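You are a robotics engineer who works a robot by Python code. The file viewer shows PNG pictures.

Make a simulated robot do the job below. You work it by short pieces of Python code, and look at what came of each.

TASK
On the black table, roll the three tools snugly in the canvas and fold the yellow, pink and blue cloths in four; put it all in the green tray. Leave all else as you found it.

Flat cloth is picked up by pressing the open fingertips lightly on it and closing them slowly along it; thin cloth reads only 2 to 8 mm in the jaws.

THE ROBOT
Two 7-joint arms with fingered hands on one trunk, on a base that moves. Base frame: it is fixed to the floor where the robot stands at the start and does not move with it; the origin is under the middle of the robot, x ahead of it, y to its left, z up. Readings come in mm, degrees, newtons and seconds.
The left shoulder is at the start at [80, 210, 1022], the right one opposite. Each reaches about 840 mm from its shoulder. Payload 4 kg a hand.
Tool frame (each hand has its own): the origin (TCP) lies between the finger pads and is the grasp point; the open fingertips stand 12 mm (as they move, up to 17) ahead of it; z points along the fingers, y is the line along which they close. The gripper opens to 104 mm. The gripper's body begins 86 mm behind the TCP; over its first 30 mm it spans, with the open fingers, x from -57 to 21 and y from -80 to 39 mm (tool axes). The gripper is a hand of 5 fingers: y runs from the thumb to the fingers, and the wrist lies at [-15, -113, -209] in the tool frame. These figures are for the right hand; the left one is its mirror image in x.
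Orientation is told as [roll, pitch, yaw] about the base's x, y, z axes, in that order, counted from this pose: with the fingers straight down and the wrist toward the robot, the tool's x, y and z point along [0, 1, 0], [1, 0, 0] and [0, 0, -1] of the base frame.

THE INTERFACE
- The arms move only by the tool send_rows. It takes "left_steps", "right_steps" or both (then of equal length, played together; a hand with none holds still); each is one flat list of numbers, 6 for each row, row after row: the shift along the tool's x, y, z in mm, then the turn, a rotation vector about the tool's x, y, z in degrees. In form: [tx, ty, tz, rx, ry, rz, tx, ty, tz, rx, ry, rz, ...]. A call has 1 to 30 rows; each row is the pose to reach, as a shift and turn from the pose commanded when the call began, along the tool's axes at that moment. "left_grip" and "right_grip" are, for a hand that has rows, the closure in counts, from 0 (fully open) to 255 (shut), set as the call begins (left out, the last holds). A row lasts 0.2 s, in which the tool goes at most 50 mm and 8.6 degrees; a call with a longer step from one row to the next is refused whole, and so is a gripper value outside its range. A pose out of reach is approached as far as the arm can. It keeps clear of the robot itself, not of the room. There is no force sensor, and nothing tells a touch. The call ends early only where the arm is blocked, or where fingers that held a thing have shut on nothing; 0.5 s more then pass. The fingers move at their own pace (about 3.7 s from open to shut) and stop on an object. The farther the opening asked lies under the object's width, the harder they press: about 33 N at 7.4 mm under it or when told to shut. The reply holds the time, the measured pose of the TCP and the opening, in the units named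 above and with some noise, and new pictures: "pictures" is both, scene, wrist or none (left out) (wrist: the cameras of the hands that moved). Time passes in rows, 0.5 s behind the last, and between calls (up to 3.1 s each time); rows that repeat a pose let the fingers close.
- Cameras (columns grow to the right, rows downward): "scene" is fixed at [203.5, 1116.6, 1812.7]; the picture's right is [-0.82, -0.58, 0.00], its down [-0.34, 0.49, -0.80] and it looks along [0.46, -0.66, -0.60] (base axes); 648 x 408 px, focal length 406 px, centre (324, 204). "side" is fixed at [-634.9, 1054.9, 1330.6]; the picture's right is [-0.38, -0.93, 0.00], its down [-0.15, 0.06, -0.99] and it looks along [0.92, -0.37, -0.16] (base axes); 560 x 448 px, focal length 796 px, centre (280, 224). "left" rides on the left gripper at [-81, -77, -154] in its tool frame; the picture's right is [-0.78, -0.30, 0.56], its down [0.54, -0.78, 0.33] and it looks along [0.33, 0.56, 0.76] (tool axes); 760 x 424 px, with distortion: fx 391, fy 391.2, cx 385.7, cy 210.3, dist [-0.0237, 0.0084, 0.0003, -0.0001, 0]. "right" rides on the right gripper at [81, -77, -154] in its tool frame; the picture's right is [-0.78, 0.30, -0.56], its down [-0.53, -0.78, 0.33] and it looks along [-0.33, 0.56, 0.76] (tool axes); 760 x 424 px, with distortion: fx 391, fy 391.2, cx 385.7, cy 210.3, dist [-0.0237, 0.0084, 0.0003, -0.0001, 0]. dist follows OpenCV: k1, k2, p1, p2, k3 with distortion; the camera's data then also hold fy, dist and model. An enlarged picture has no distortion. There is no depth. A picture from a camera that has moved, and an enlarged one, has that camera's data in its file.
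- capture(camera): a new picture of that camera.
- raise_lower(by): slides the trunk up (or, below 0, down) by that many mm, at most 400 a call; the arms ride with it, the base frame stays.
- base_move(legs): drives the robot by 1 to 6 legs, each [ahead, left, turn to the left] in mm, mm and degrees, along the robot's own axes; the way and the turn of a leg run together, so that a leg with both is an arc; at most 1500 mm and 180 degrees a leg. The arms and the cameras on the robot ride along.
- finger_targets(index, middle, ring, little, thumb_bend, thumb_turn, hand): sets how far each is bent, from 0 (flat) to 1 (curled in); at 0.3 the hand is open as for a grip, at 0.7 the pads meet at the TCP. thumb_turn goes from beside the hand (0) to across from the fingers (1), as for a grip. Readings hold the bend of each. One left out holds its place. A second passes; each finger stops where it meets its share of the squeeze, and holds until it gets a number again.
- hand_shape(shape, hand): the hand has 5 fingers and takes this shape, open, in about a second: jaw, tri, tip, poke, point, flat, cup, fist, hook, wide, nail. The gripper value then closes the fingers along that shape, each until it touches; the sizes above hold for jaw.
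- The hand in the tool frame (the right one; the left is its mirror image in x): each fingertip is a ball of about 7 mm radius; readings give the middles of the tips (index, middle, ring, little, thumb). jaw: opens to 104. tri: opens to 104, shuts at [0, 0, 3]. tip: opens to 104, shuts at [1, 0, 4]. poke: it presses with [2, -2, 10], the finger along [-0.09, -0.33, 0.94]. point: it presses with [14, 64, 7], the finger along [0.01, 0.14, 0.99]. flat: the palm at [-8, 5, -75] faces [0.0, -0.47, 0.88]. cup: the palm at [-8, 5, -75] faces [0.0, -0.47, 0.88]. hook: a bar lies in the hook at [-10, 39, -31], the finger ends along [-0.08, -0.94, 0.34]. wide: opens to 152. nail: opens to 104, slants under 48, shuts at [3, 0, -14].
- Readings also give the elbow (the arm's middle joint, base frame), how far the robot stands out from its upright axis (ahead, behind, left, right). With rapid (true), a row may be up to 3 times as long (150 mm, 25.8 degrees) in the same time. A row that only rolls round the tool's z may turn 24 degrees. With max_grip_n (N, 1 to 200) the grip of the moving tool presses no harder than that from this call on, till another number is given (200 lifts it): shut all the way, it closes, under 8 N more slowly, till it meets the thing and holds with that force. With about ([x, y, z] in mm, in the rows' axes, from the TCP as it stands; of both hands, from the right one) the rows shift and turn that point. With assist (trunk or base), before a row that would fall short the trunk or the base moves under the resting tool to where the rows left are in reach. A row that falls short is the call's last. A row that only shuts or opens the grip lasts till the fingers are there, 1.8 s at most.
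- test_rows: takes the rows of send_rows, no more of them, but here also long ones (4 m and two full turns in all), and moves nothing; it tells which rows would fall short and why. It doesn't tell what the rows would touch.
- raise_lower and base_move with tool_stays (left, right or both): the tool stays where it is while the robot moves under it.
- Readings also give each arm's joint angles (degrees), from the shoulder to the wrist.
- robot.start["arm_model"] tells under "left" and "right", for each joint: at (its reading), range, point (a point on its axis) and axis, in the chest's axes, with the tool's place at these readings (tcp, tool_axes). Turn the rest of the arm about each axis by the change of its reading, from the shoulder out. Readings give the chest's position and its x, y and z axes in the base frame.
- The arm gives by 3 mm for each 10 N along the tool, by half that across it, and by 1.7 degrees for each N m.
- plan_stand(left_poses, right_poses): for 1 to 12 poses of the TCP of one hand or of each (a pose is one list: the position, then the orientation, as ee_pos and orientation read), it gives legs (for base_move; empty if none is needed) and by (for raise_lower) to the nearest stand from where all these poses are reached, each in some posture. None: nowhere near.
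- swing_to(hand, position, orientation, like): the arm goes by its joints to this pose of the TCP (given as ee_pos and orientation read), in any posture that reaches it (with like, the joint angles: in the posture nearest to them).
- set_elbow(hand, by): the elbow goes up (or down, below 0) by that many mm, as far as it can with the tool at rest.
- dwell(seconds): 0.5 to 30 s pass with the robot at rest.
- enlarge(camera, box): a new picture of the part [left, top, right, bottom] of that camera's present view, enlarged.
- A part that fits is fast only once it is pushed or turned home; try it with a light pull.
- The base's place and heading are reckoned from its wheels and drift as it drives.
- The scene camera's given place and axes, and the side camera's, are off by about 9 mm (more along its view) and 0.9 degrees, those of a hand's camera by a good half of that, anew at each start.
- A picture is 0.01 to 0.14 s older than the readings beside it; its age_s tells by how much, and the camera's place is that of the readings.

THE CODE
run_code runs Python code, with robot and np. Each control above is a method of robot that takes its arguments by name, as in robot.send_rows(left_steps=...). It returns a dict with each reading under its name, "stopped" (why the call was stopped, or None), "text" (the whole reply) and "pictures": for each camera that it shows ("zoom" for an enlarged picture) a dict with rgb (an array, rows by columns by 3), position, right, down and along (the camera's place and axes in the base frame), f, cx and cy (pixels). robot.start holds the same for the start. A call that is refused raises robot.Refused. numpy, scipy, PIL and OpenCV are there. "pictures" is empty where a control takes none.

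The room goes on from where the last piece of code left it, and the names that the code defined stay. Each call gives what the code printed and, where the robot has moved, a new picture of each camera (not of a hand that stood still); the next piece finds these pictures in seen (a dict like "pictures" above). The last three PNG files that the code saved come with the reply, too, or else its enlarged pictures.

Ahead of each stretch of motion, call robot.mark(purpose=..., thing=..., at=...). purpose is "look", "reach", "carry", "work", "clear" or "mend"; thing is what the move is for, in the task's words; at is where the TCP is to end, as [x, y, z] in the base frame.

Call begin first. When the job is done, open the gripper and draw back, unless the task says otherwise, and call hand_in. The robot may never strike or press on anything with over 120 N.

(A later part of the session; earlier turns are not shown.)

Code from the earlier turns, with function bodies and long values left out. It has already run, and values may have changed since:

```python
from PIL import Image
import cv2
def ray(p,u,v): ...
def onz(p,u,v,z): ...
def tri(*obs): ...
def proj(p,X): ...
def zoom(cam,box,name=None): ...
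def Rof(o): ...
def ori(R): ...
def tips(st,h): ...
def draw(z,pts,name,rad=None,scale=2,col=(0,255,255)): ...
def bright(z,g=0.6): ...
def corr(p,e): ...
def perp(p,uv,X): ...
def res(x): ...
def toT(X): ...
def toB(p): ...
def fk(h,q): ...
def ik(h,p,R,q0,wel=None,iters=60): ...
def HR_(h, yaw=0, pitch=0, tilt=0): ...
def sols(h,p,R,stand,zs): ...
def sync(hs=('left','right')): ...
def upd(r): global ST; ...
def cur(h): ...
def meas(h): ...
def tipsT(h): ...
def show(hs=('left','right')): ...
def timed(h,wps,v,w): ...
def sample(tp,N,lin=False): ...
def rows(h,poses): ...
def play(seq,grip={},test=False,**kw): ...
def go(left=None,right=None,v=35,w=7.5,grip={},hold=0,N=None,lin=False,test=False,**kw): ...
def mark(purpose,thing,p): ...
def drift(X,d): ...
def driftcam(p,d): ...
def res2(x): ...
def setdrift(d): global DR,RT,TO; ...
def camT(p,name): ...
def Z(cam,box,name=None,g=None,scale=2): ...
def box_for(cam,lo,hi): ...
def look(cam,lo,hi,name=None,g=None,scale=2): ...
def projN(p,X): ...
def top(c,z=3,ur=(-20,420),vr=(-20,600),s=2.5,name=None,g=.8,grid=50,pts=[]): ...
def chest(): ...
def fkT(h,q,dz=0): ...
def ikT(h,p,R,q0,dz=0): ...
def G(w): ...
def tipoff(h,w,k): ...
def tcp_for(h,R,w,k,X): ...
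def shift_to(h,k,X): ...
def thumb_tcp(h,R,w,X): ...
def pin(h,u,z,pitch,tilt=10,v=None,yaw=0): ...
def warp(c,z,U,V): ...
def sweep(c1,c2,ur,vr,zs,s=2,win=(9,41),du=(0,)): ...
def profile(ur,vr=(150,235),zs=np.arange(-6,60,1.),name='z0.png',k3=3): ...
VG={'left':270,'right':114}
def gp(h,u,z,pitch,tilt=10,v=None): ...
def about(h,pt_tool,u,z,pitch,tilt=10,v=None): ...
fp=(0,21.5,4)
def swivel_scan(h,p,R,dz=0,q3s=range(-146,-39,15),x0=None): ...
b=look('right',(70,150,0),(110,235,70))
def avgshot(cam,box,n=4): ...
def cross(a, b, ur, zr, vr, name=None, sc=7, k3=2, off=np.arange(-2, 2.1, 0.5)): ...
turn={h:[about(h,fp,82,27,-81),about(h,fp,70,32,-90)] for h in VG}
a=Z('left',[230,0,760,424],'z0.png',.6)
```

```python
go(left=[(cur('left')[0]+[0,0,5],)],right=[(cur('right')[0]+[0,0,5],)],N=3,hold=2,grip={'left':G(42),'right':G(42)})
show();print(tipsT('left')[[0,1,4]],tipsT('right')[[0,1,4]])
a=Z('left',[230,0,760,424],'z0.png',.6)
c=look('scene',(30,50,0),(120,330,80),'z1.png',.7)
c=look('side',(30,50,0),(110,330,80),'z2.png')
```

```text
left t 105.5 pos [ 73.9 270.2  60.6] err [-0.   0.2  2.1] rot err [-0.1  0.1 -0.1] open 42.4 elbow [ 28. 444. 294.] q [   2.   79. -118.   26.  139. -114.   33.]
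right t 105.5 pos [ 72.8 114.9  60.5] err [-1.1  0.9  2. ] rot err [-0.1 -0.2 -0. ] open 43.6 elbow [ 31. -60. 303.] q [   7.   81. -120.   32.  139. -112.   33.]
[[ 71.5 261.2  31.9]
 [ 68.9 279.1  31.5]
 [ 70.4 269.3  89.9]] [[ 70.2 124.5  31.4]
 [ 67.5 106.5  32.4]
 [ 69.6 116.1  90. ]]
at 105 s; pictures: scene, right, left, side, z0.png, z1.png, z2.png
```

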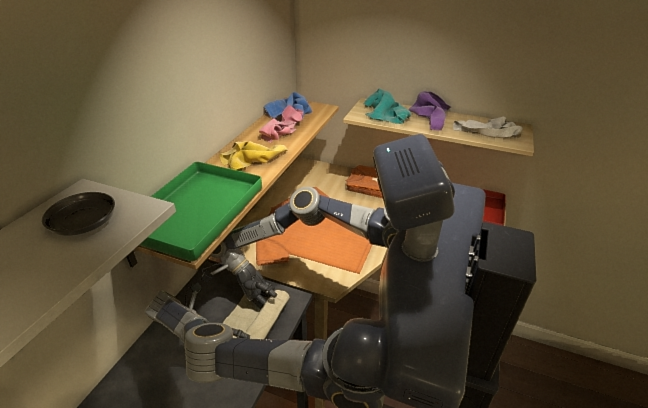

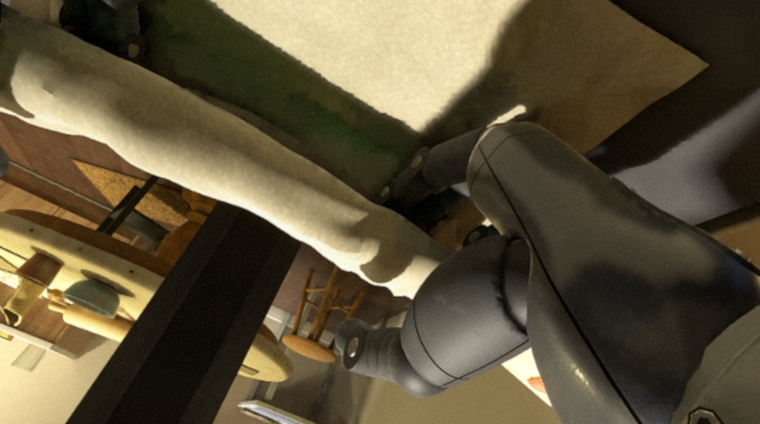

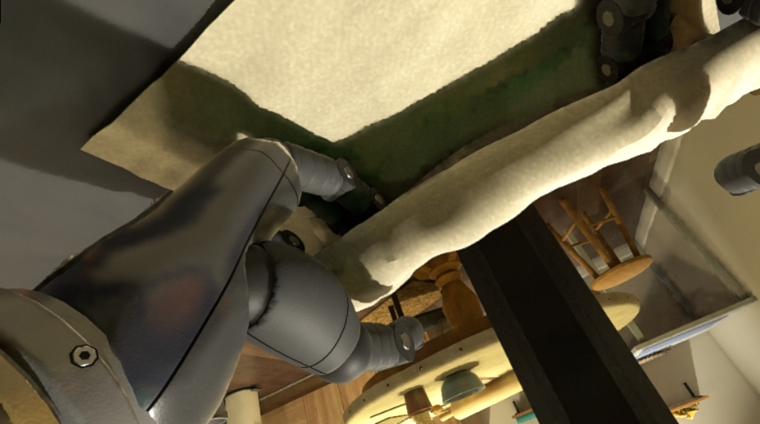

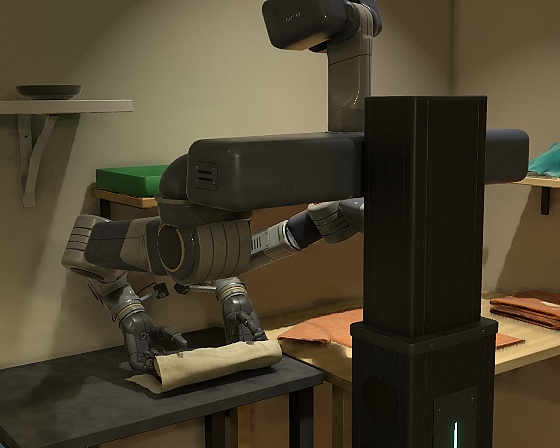

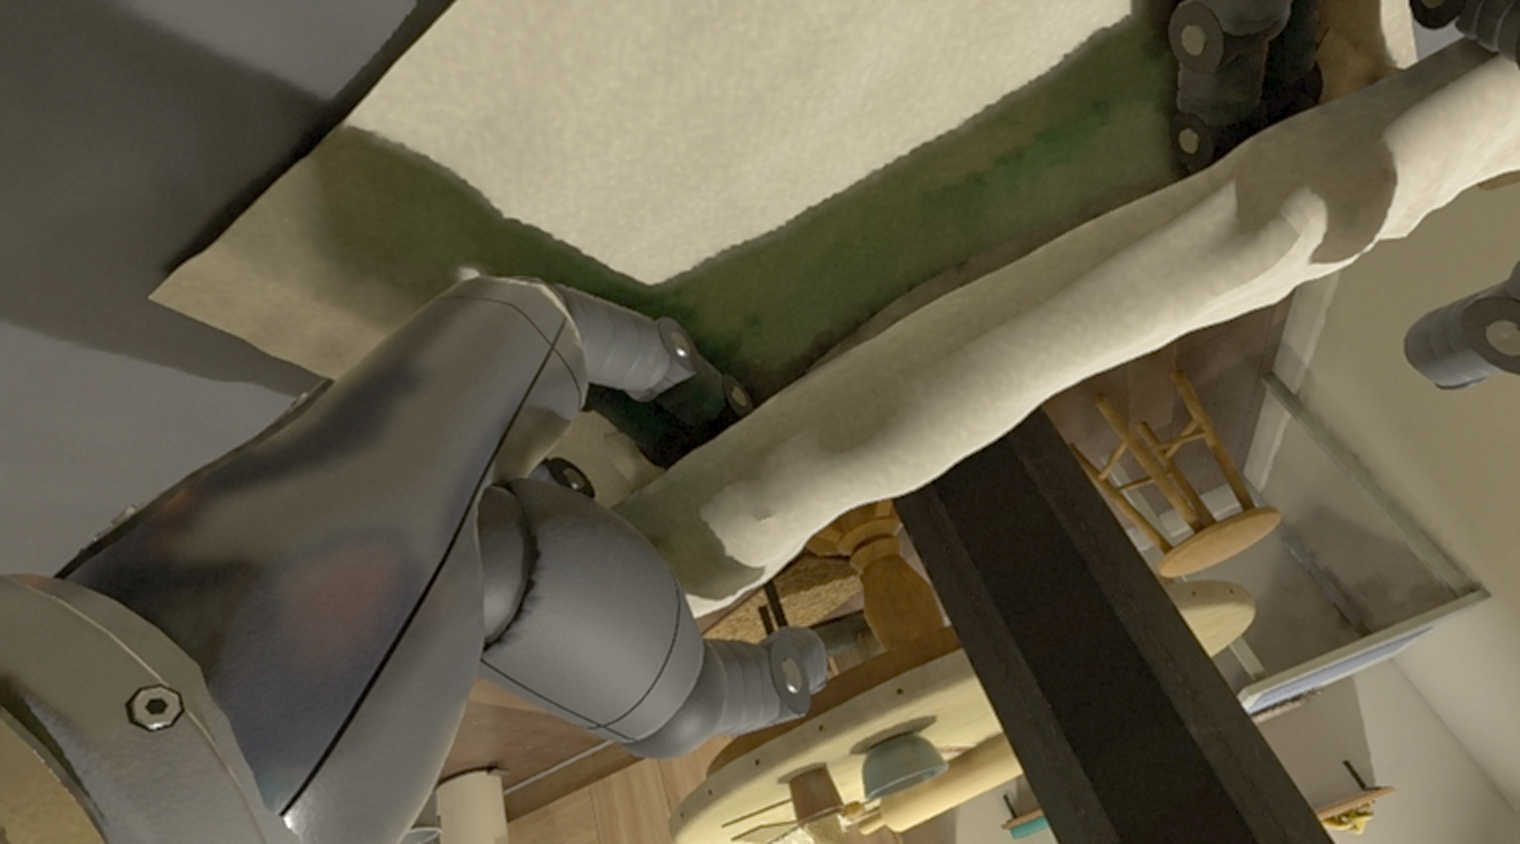

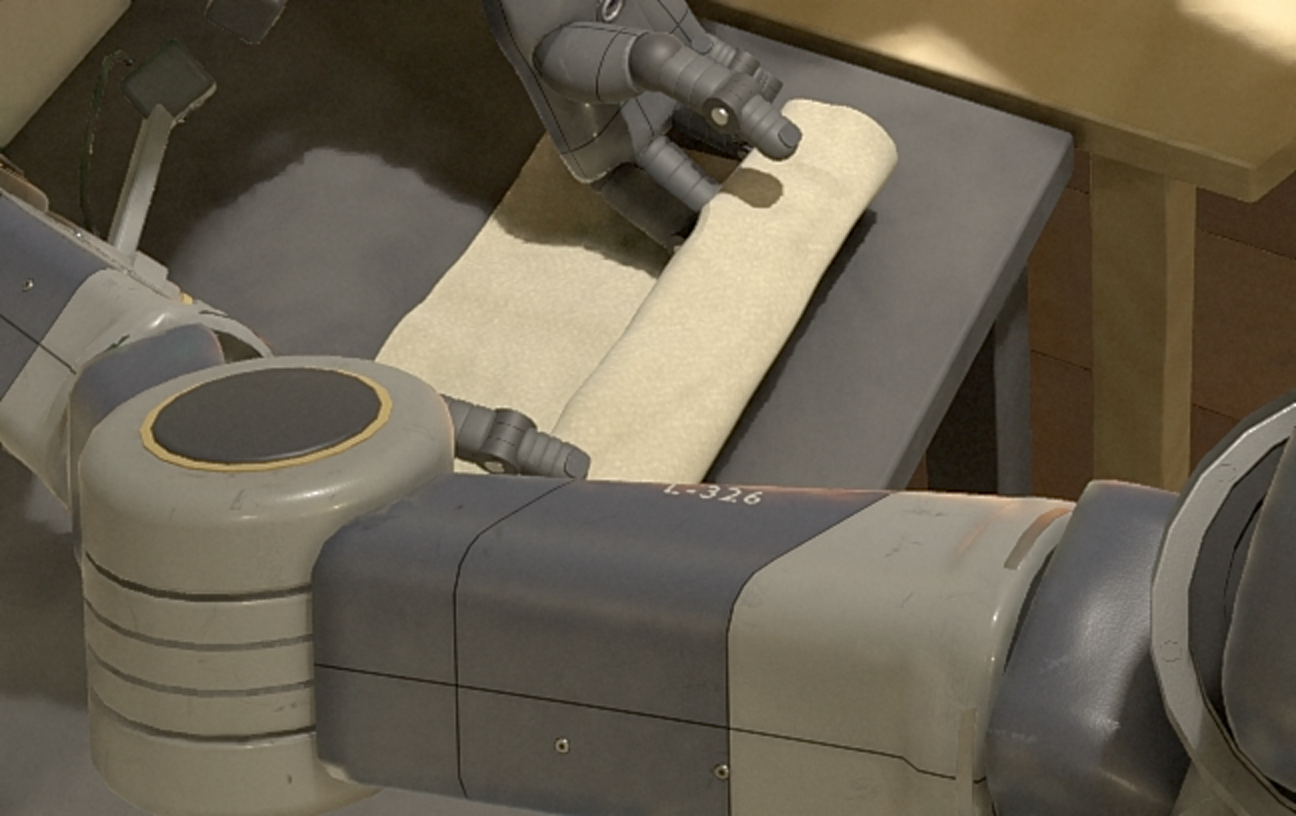

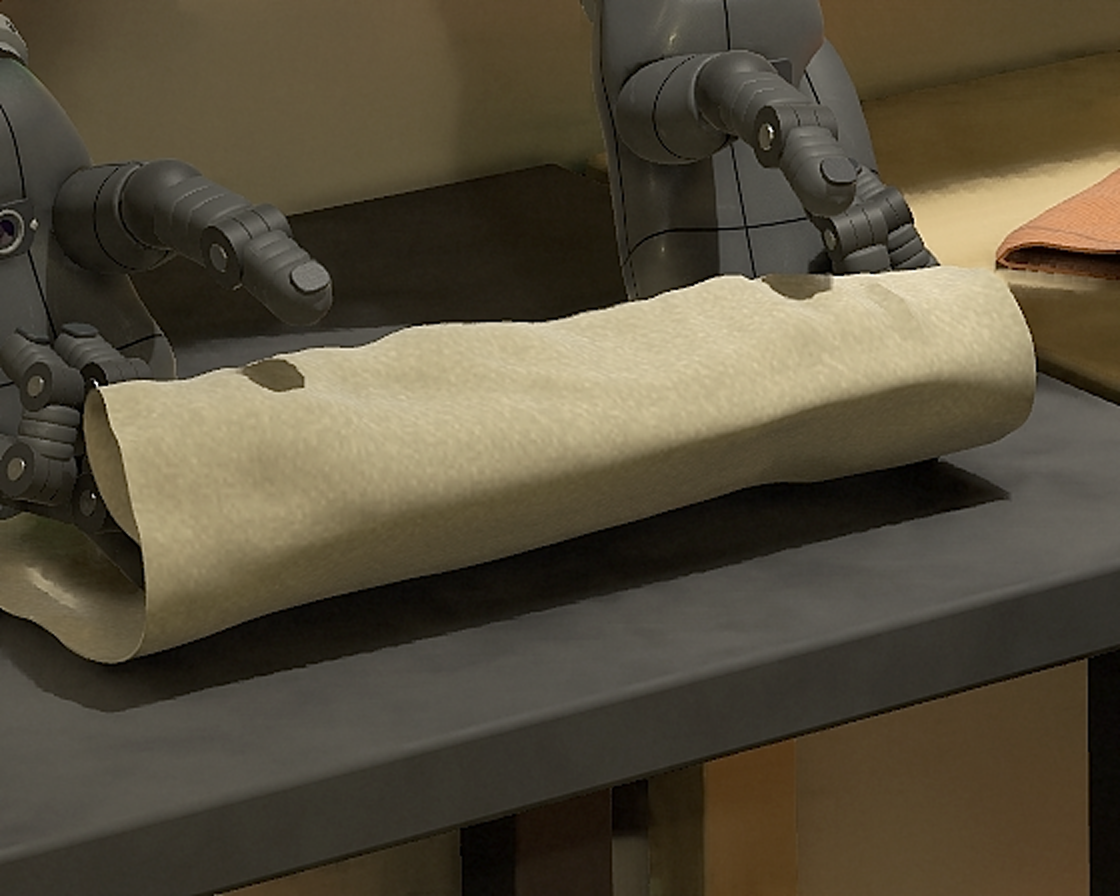

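```python
fp2=(0,28.5,4)
low={h:[about(h,fp2,58,21,-72),about(h,fp2,45,12.5,-54)] for h in VG}
mark('work','canvas roll',low['left'][-1][0])
go(left=low['left'],right=low['right'],v=7,w=5)
show();print(tipsT('left')[[0,1,4]],tipsT('right')[[0,1,4]])
c=look('side',(10,50,0),(100,330,60),'z0.png')
c=look('scene',(0,50,0),(120,330,60),'z1.png',.7)
```

```text
left t 107.6 pos [ 31.1 270.3  39. ] err [-0.3  0.3  1.1] rot err [ 0.   0.3 -0.2] open 42.4 elbow [ -4. 547. 399.] q [  23.   99. -120.   85.  123.  -66.   53.]
right t 107.6 pos [ 31.5 114.3  38.3] err [0.1 0.3 0.4] rot err [ 0.2 -0.4 -0.2] open 43.4 elbow [ -12. -163.  395.] q [  29.   98. -119.   88.  120.  -66.   53.]
[[ 45.6 260.7  14.3]
 [ 44.2 279.3  12.5]
 [ 11.1 269.5  60.7]] [[ 46.6 123.9  13.3]
 [ 43.8 106.   12.4]
 [ 11.5 115.4  60.2]]
at 108 s; pictures: scene, right, left, side, z0.png, z1.png
```

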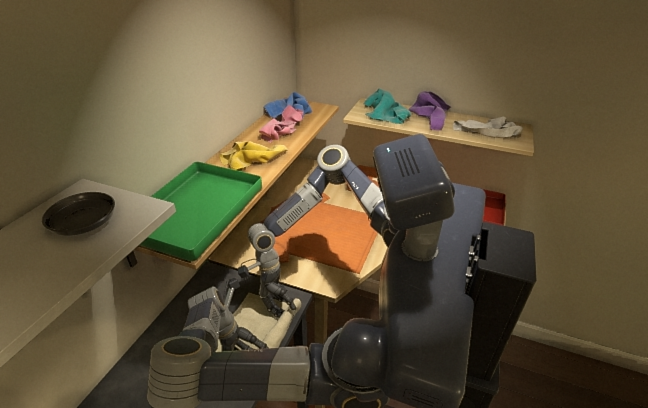

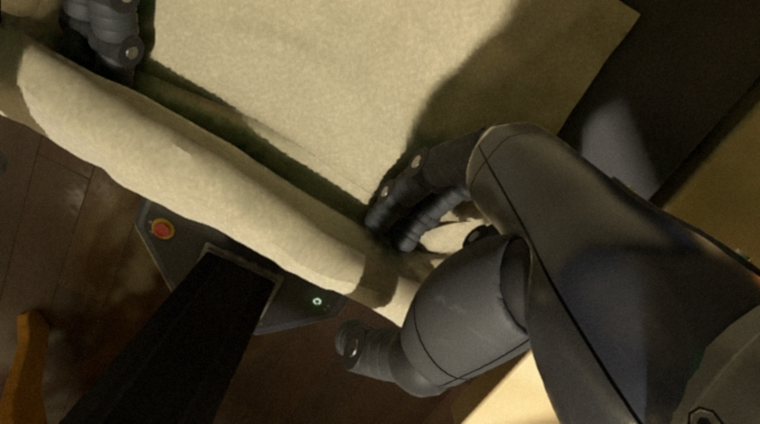

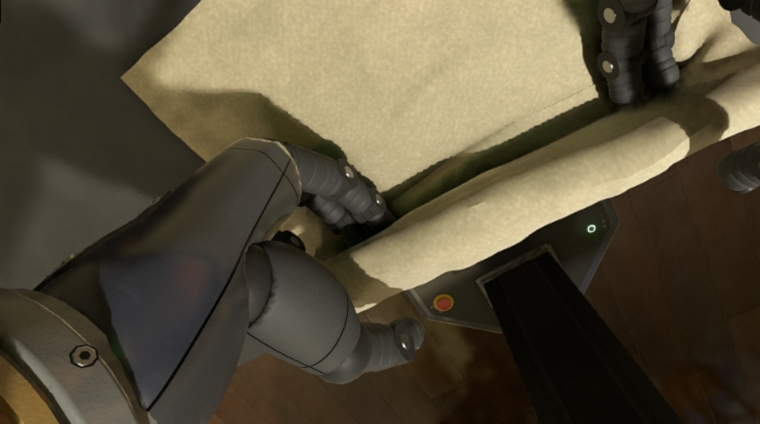

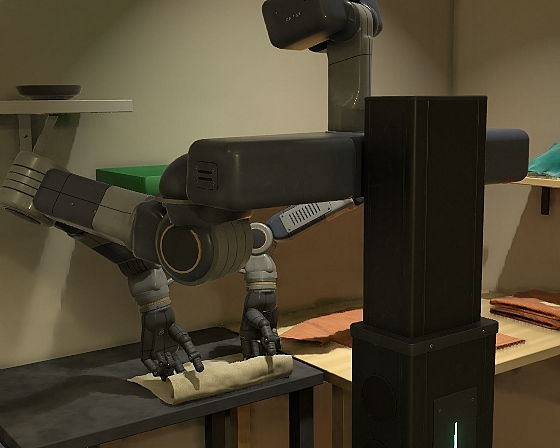

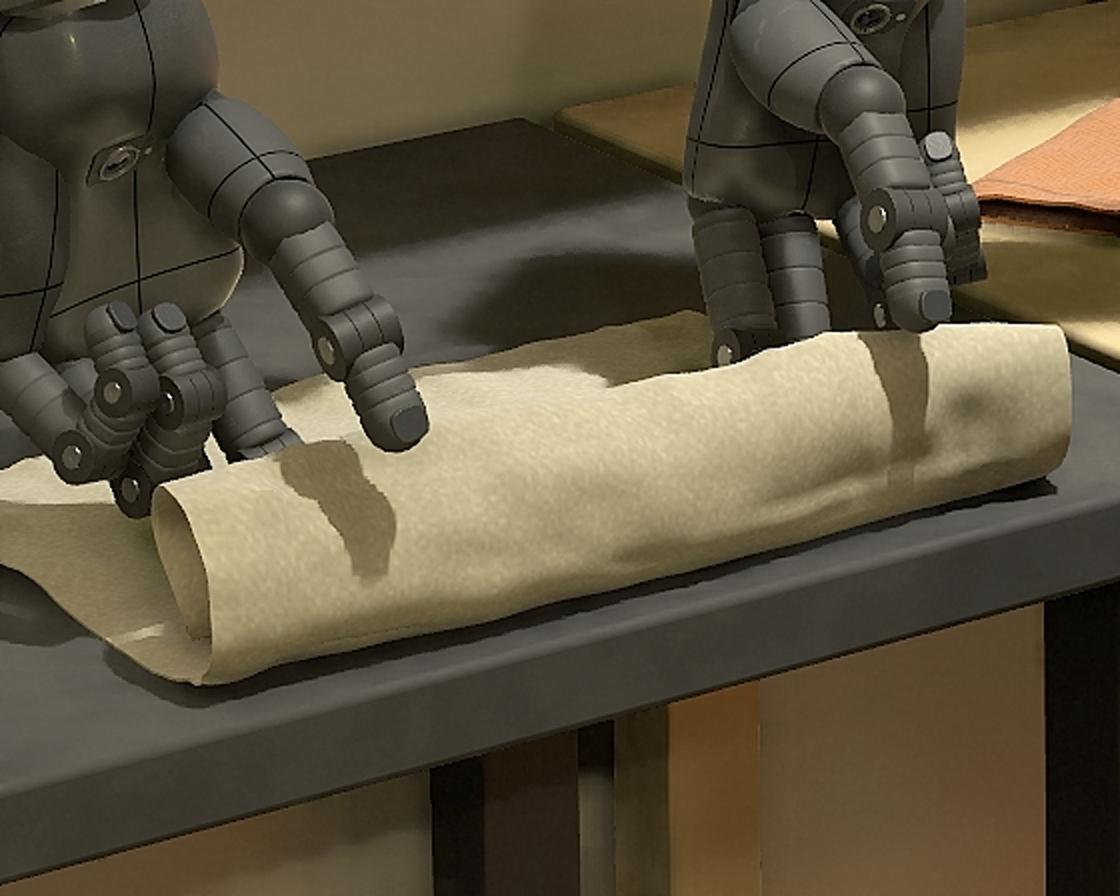

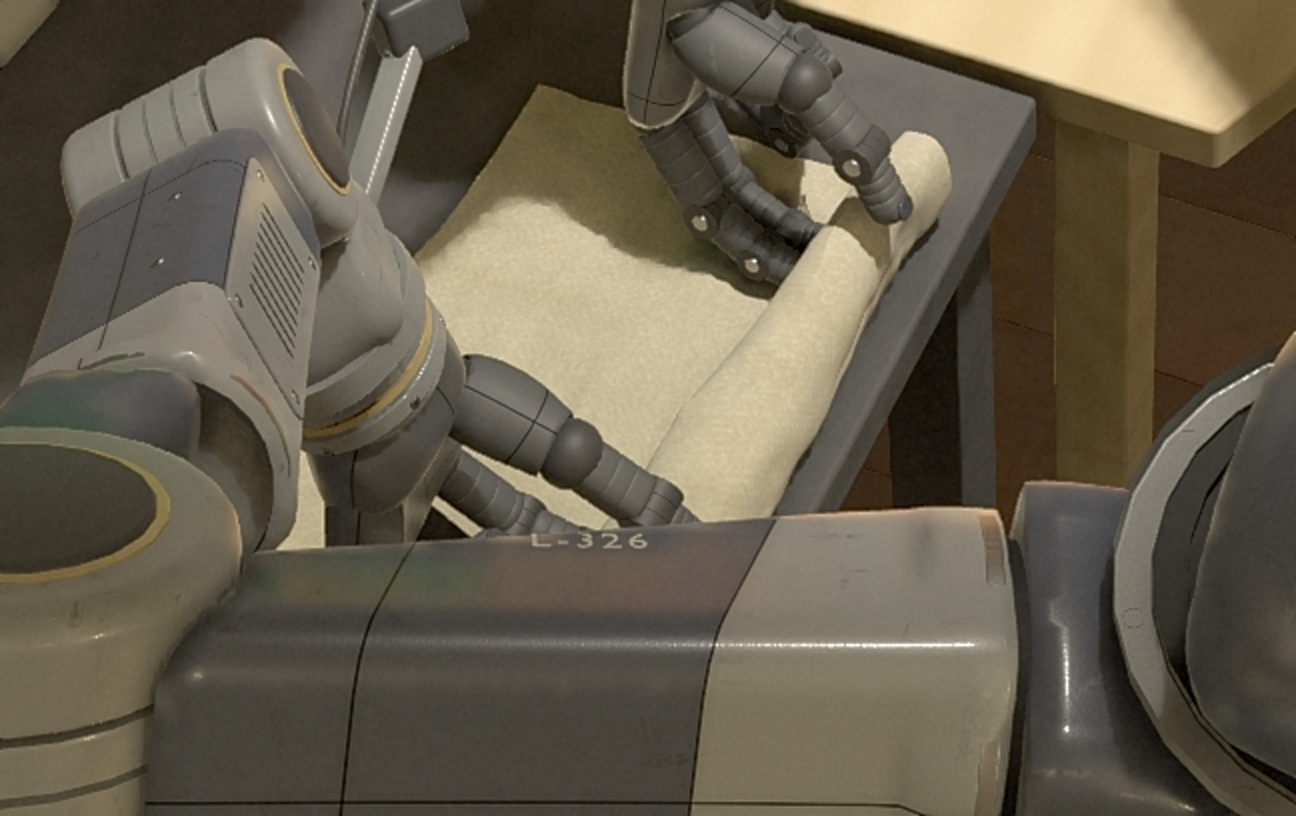

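```python
a=look('left',(10,150,0),(70,235,50));b=look('right',(10,150,0),(70,235,50))
cross(a,b,(-5,85),(-10,65),(150,235),'z0.png')
Image.fromarray(np.vstack([bright(a,.6)['rgb'],bright(b,.6)['rgb']])).save('z1.png')
c=look('side',(10,300,0),(70,330,55));
pts=[(u,320,z) for u in range(0,70,10) for z in range(0,60,10)]
draw(bright(c,.6),pts,'z2.png')
```

```text
offset 0.5
at 108 s; pictures: z0.png, z1.png, z2.png
```

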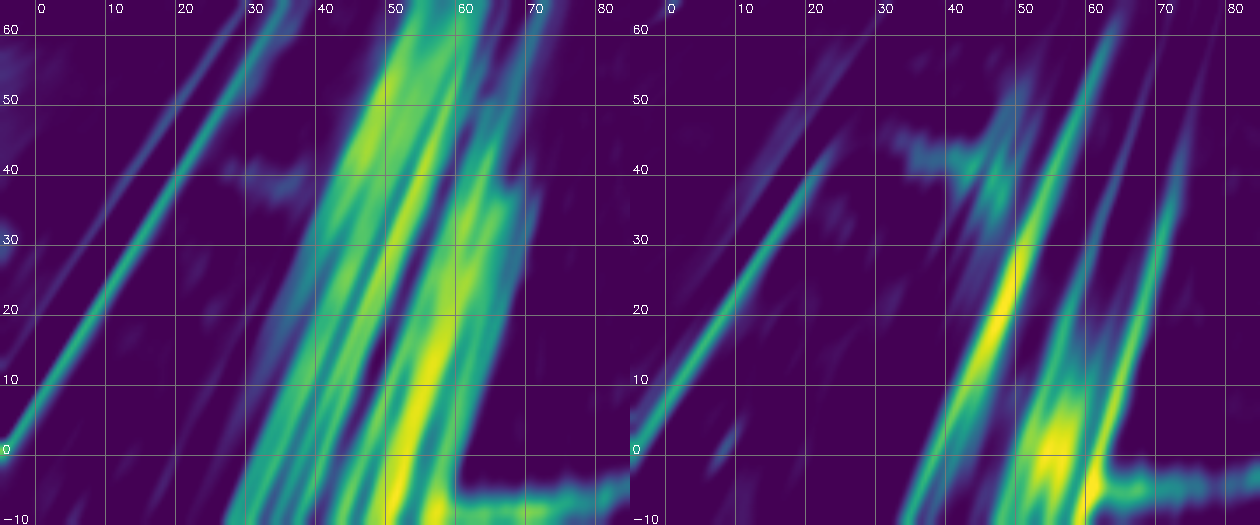

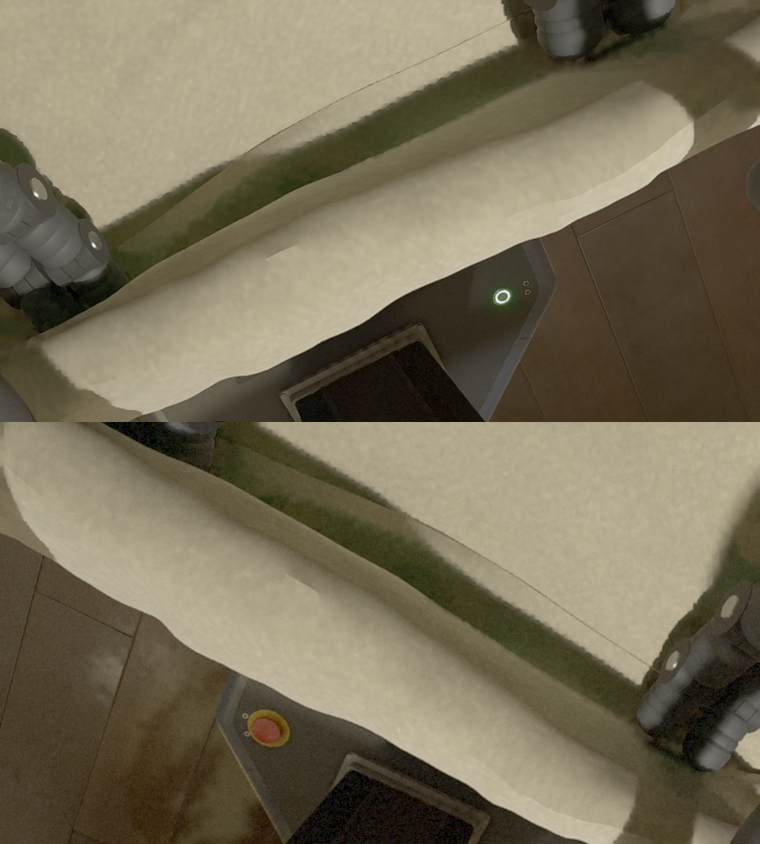

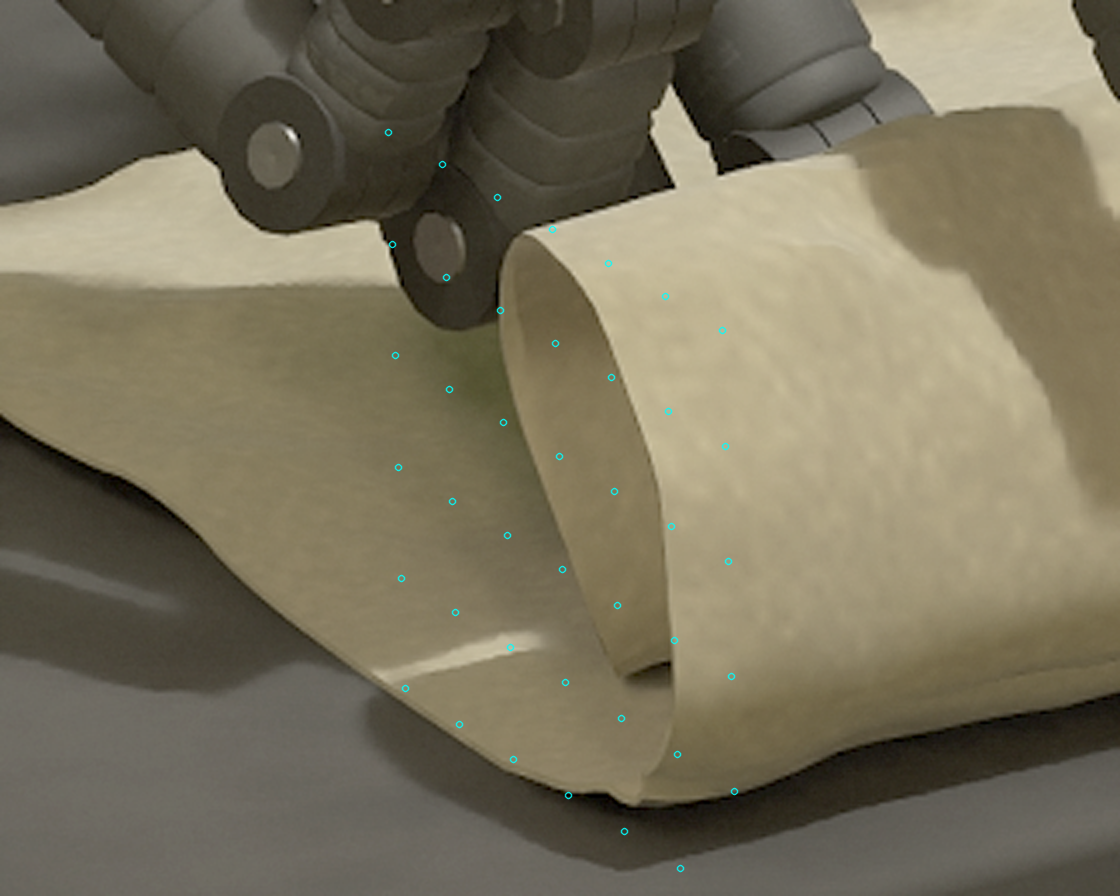

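```python
sync()
def gp(h,u,z,pitch,v,tilt=10): return (np.array([u,v,z],float),HR_(h,0,pitch,tilt))
pl=[gp('left',52,50,-50,274),gp('left',58,78,-30,305),gp('left',45,85,0,330)]
pr=[gp('right',52,50,-48,116),gp('right',48,74,-22,135),gp('right',22,68,2,163),gp('right',15,52,6,167)]
mark('mend','canvas roll',(15,167,14))
go(left=pl,right=pr,v=16,w=6,test=True)
go(left=pl,right=pr,v=16,w=6,grip={'left':G(54),'right':G(50)})
show();print(tipsT('right')[[0,1,4]])
b=Z('right',[0,0,530,424],'z0.png',.8);a=Z('left',[330,0,760,424],'z1.png',.8)
c=look('side',(0,50,0),(90,330,60),'z2.png')
```

```text
every row is in reach
left fingertips at the last pose, as now bent (base frame): [[715.0, 735.0, 882.0], [711.0, 753.0, 879.0], [671.0, 770.0, 934.0], [666.0, 782.0, 938.0], [658.0, 731.0, 882.0]]
right fingertips at the last pose, as now bent (base frame): [[720.0, 589.0, 852.0], [724.0, 571.0, 849.0], [691.0, 536.0, 901.0], [691.0, 524.0, 904.0], [665.0, 566.0, 846.0]]
left t 111.9 pos [ 45.7 331.1  84.5] err [ 0.7  1.1 -0.5] rot err [ 0.   0.1 -0. ] open 54.8 elbow [-128.  677.  300.] q [  58.   81. -102.  132.   40.  -71.   86.]
right t 111.9 pos [ 14.8 167.5  52. ] err [-0.2  0.5  0. ] rot err [-0.1  0.3 -0. ] open 51.6 elbow [ -19. -166.  269.] q [  30.   74. -114.  131.   19.  -89.  112.]
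[[ 48.3 176.2  52.6]
 [ 48.5 159.1  50.2]
 [-18.5 168.3  45.7]]
at 112 s; pictures: scene, right, left, side, z0.png, z1.png, z2.png
```

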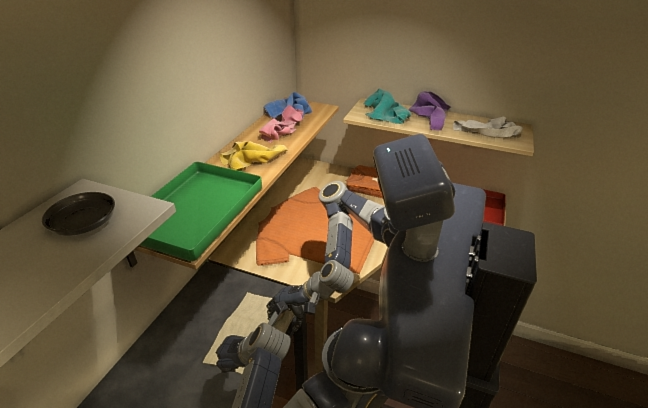

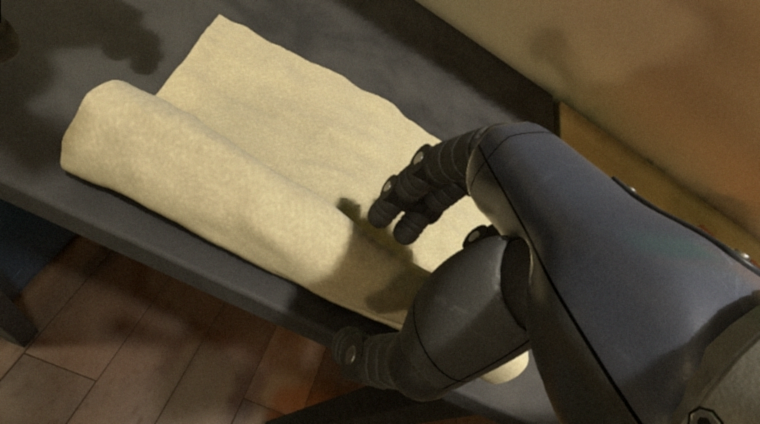

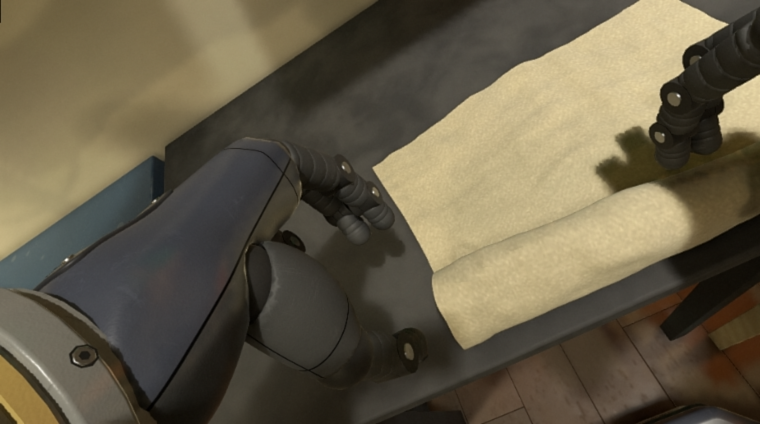

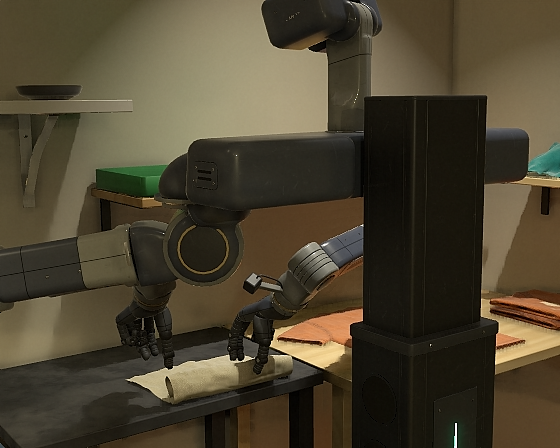

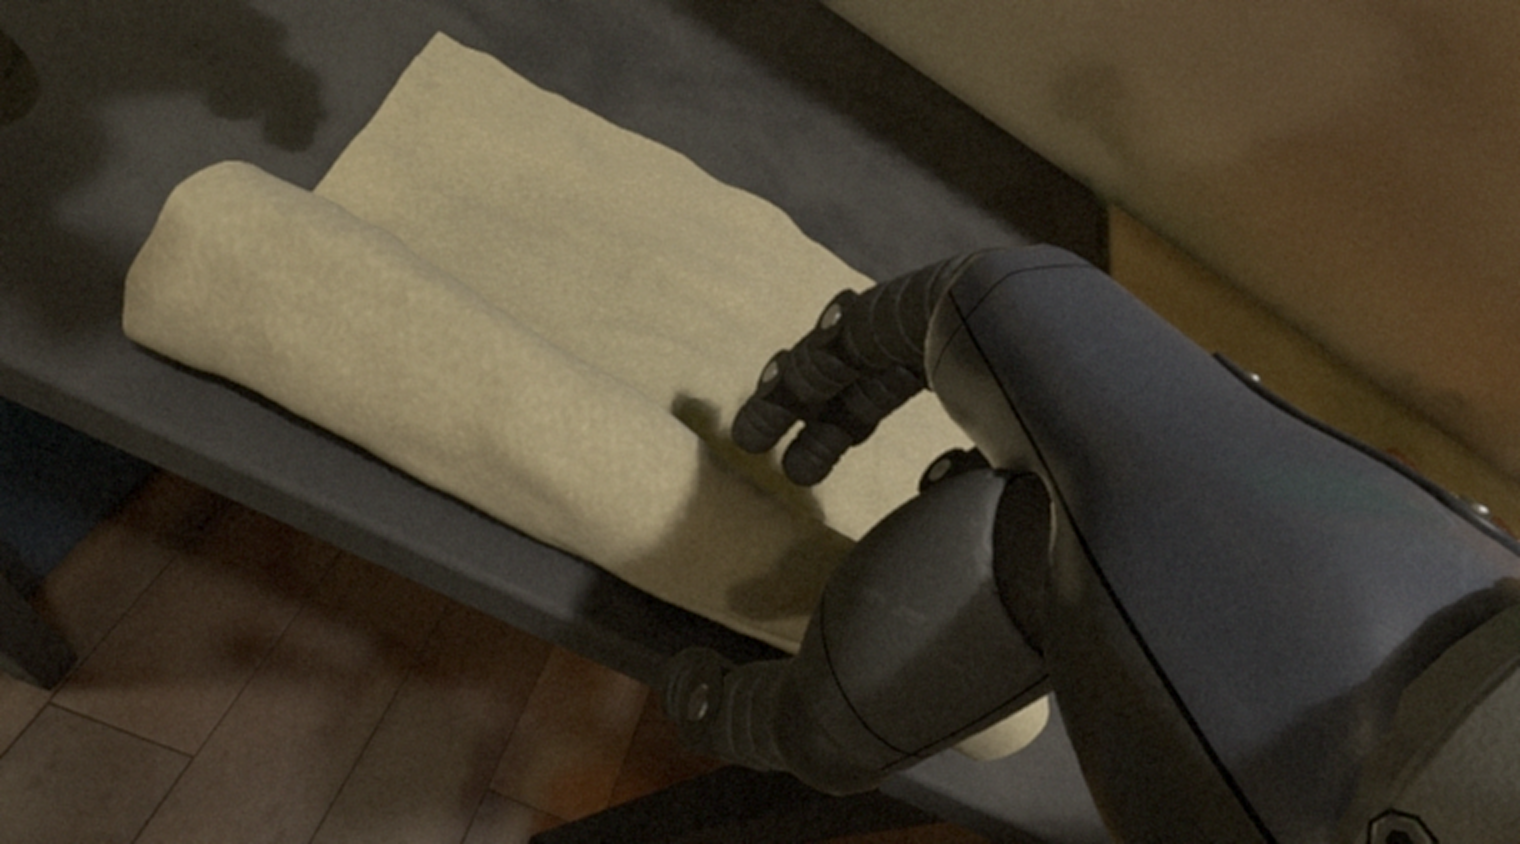

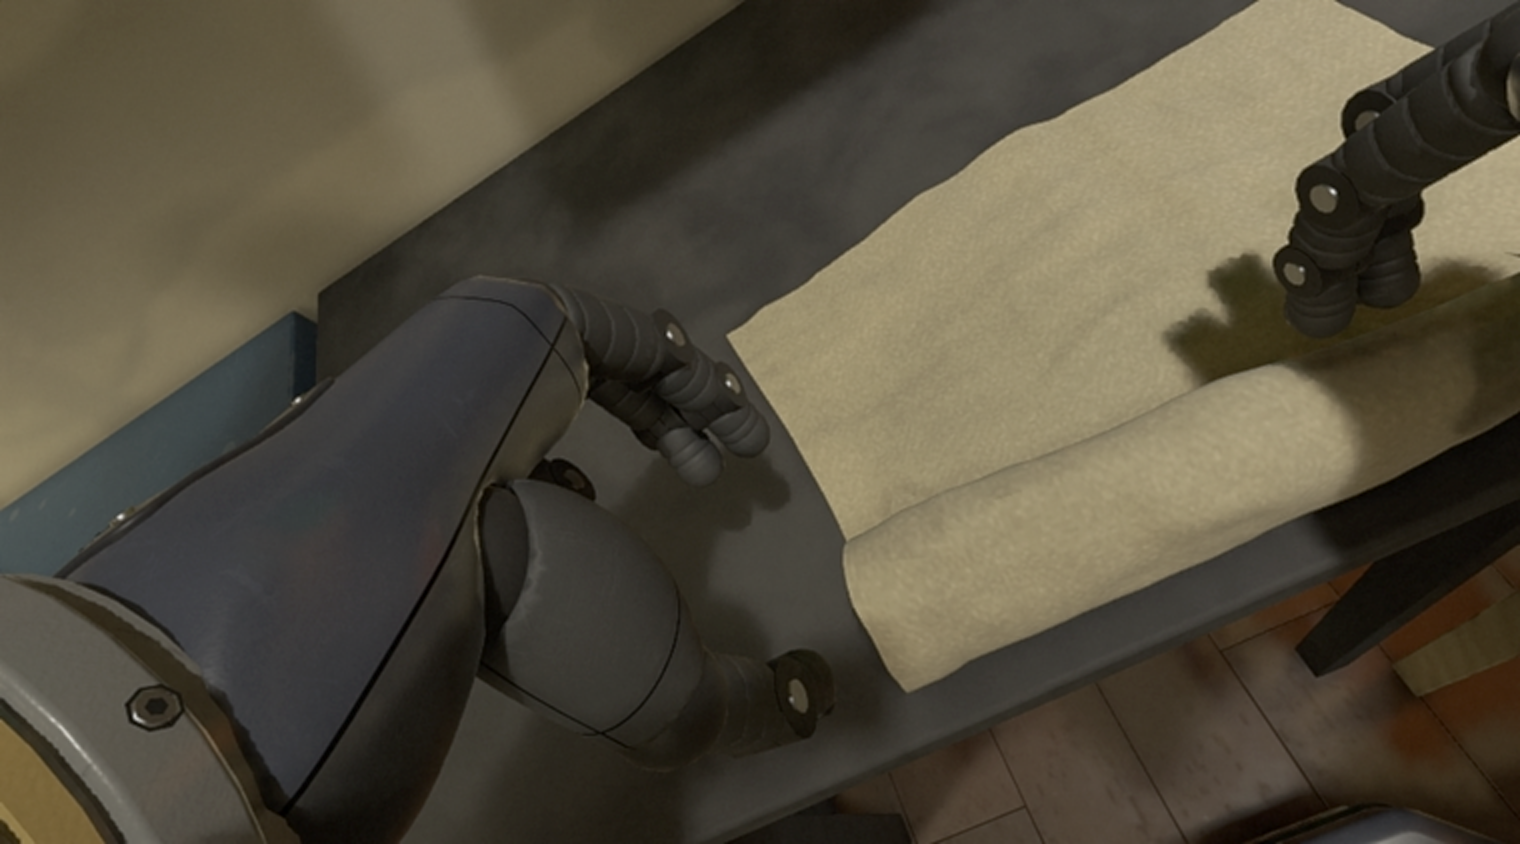

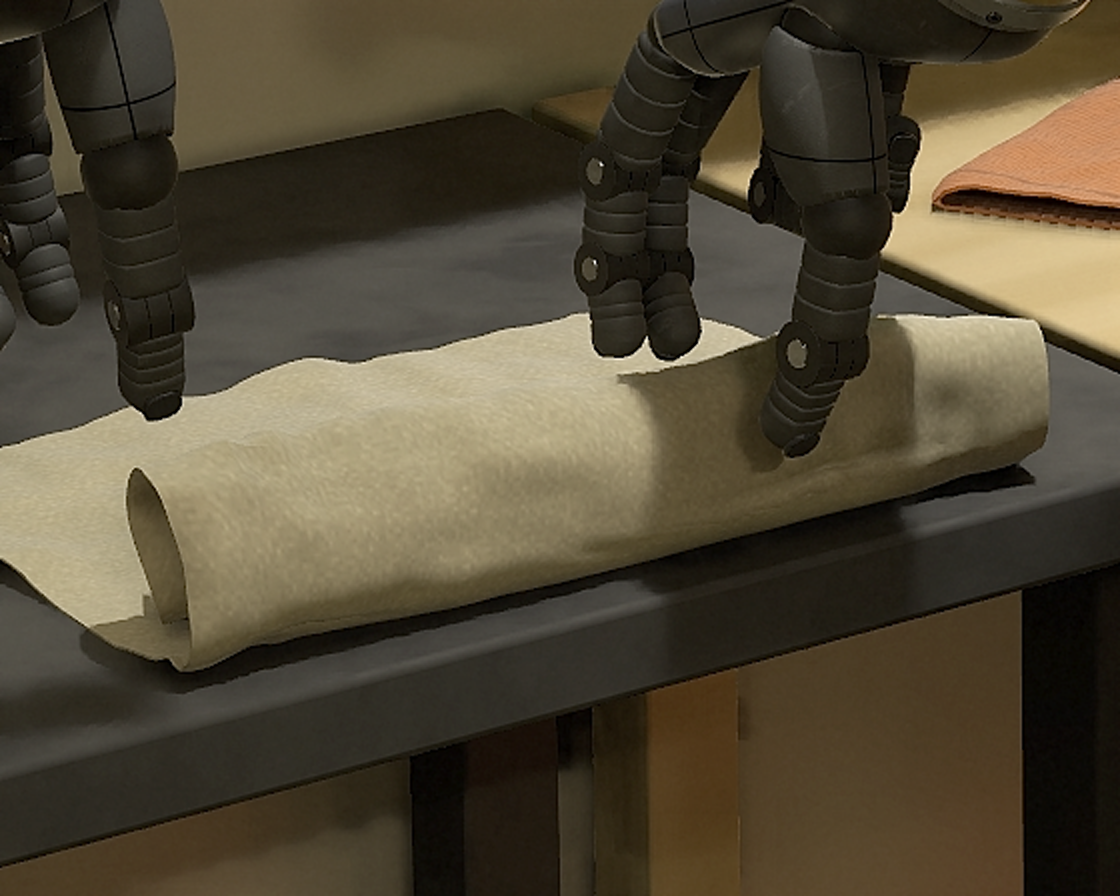

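```python
mark('reach','canvas roll',(27,167,14.5))
go(right=[gp('right',17,35,6,167),gp('right',19,16,6,167),gp('right',25,15,6,167)],v=7,hold=0)
show(['right']);print(tipsT('right')[[0,1,4]])
go(right=[gp('right',27,14.6,6,167)],N=3,hold=5,grip={'right':255},max_grip_n=8)
show(['right']);print(tipsT('right')[[0,1,4]])
b=Z('right',[0,0,530,424],'z0.png',.8);a=Z('left',[330,0,760,424],'z1.png',.8)
c=look('side',(0,50,0),(90,330,60),'z2.png')
```

```text
right t 113.8 pos [ 24.5 167.2  15.4] err [-0.5  0.2  0.4] rot err [-0.2  0.4 -0. ] open 51.6 elbow [ -23. -168.  257.] q [  31.   72. -120.  126.   13.  -83.  114.]
[[ 58.  175.9  15.9]
 [ 58.2 158.8  13.6]
 [ -8.9 168.    9.1]]
right t 117.6 pos [ 25.9 167.5  15. ] err [-1.1  0.5  0.4] rot err [-0.2  0.6 -0. ] open 4.8 elbow [ -24. -167.  257.] q [  31.   72. -120.  125.   13.  -83.  114.]
[[ 31.8 177.7  11.8]
 [ 34.7 159.8  10.3]
 [  4.8 165.6   8.9]]
at 118 s; pictures: scene, right, side, z0.png, z1.png, z2.png
```

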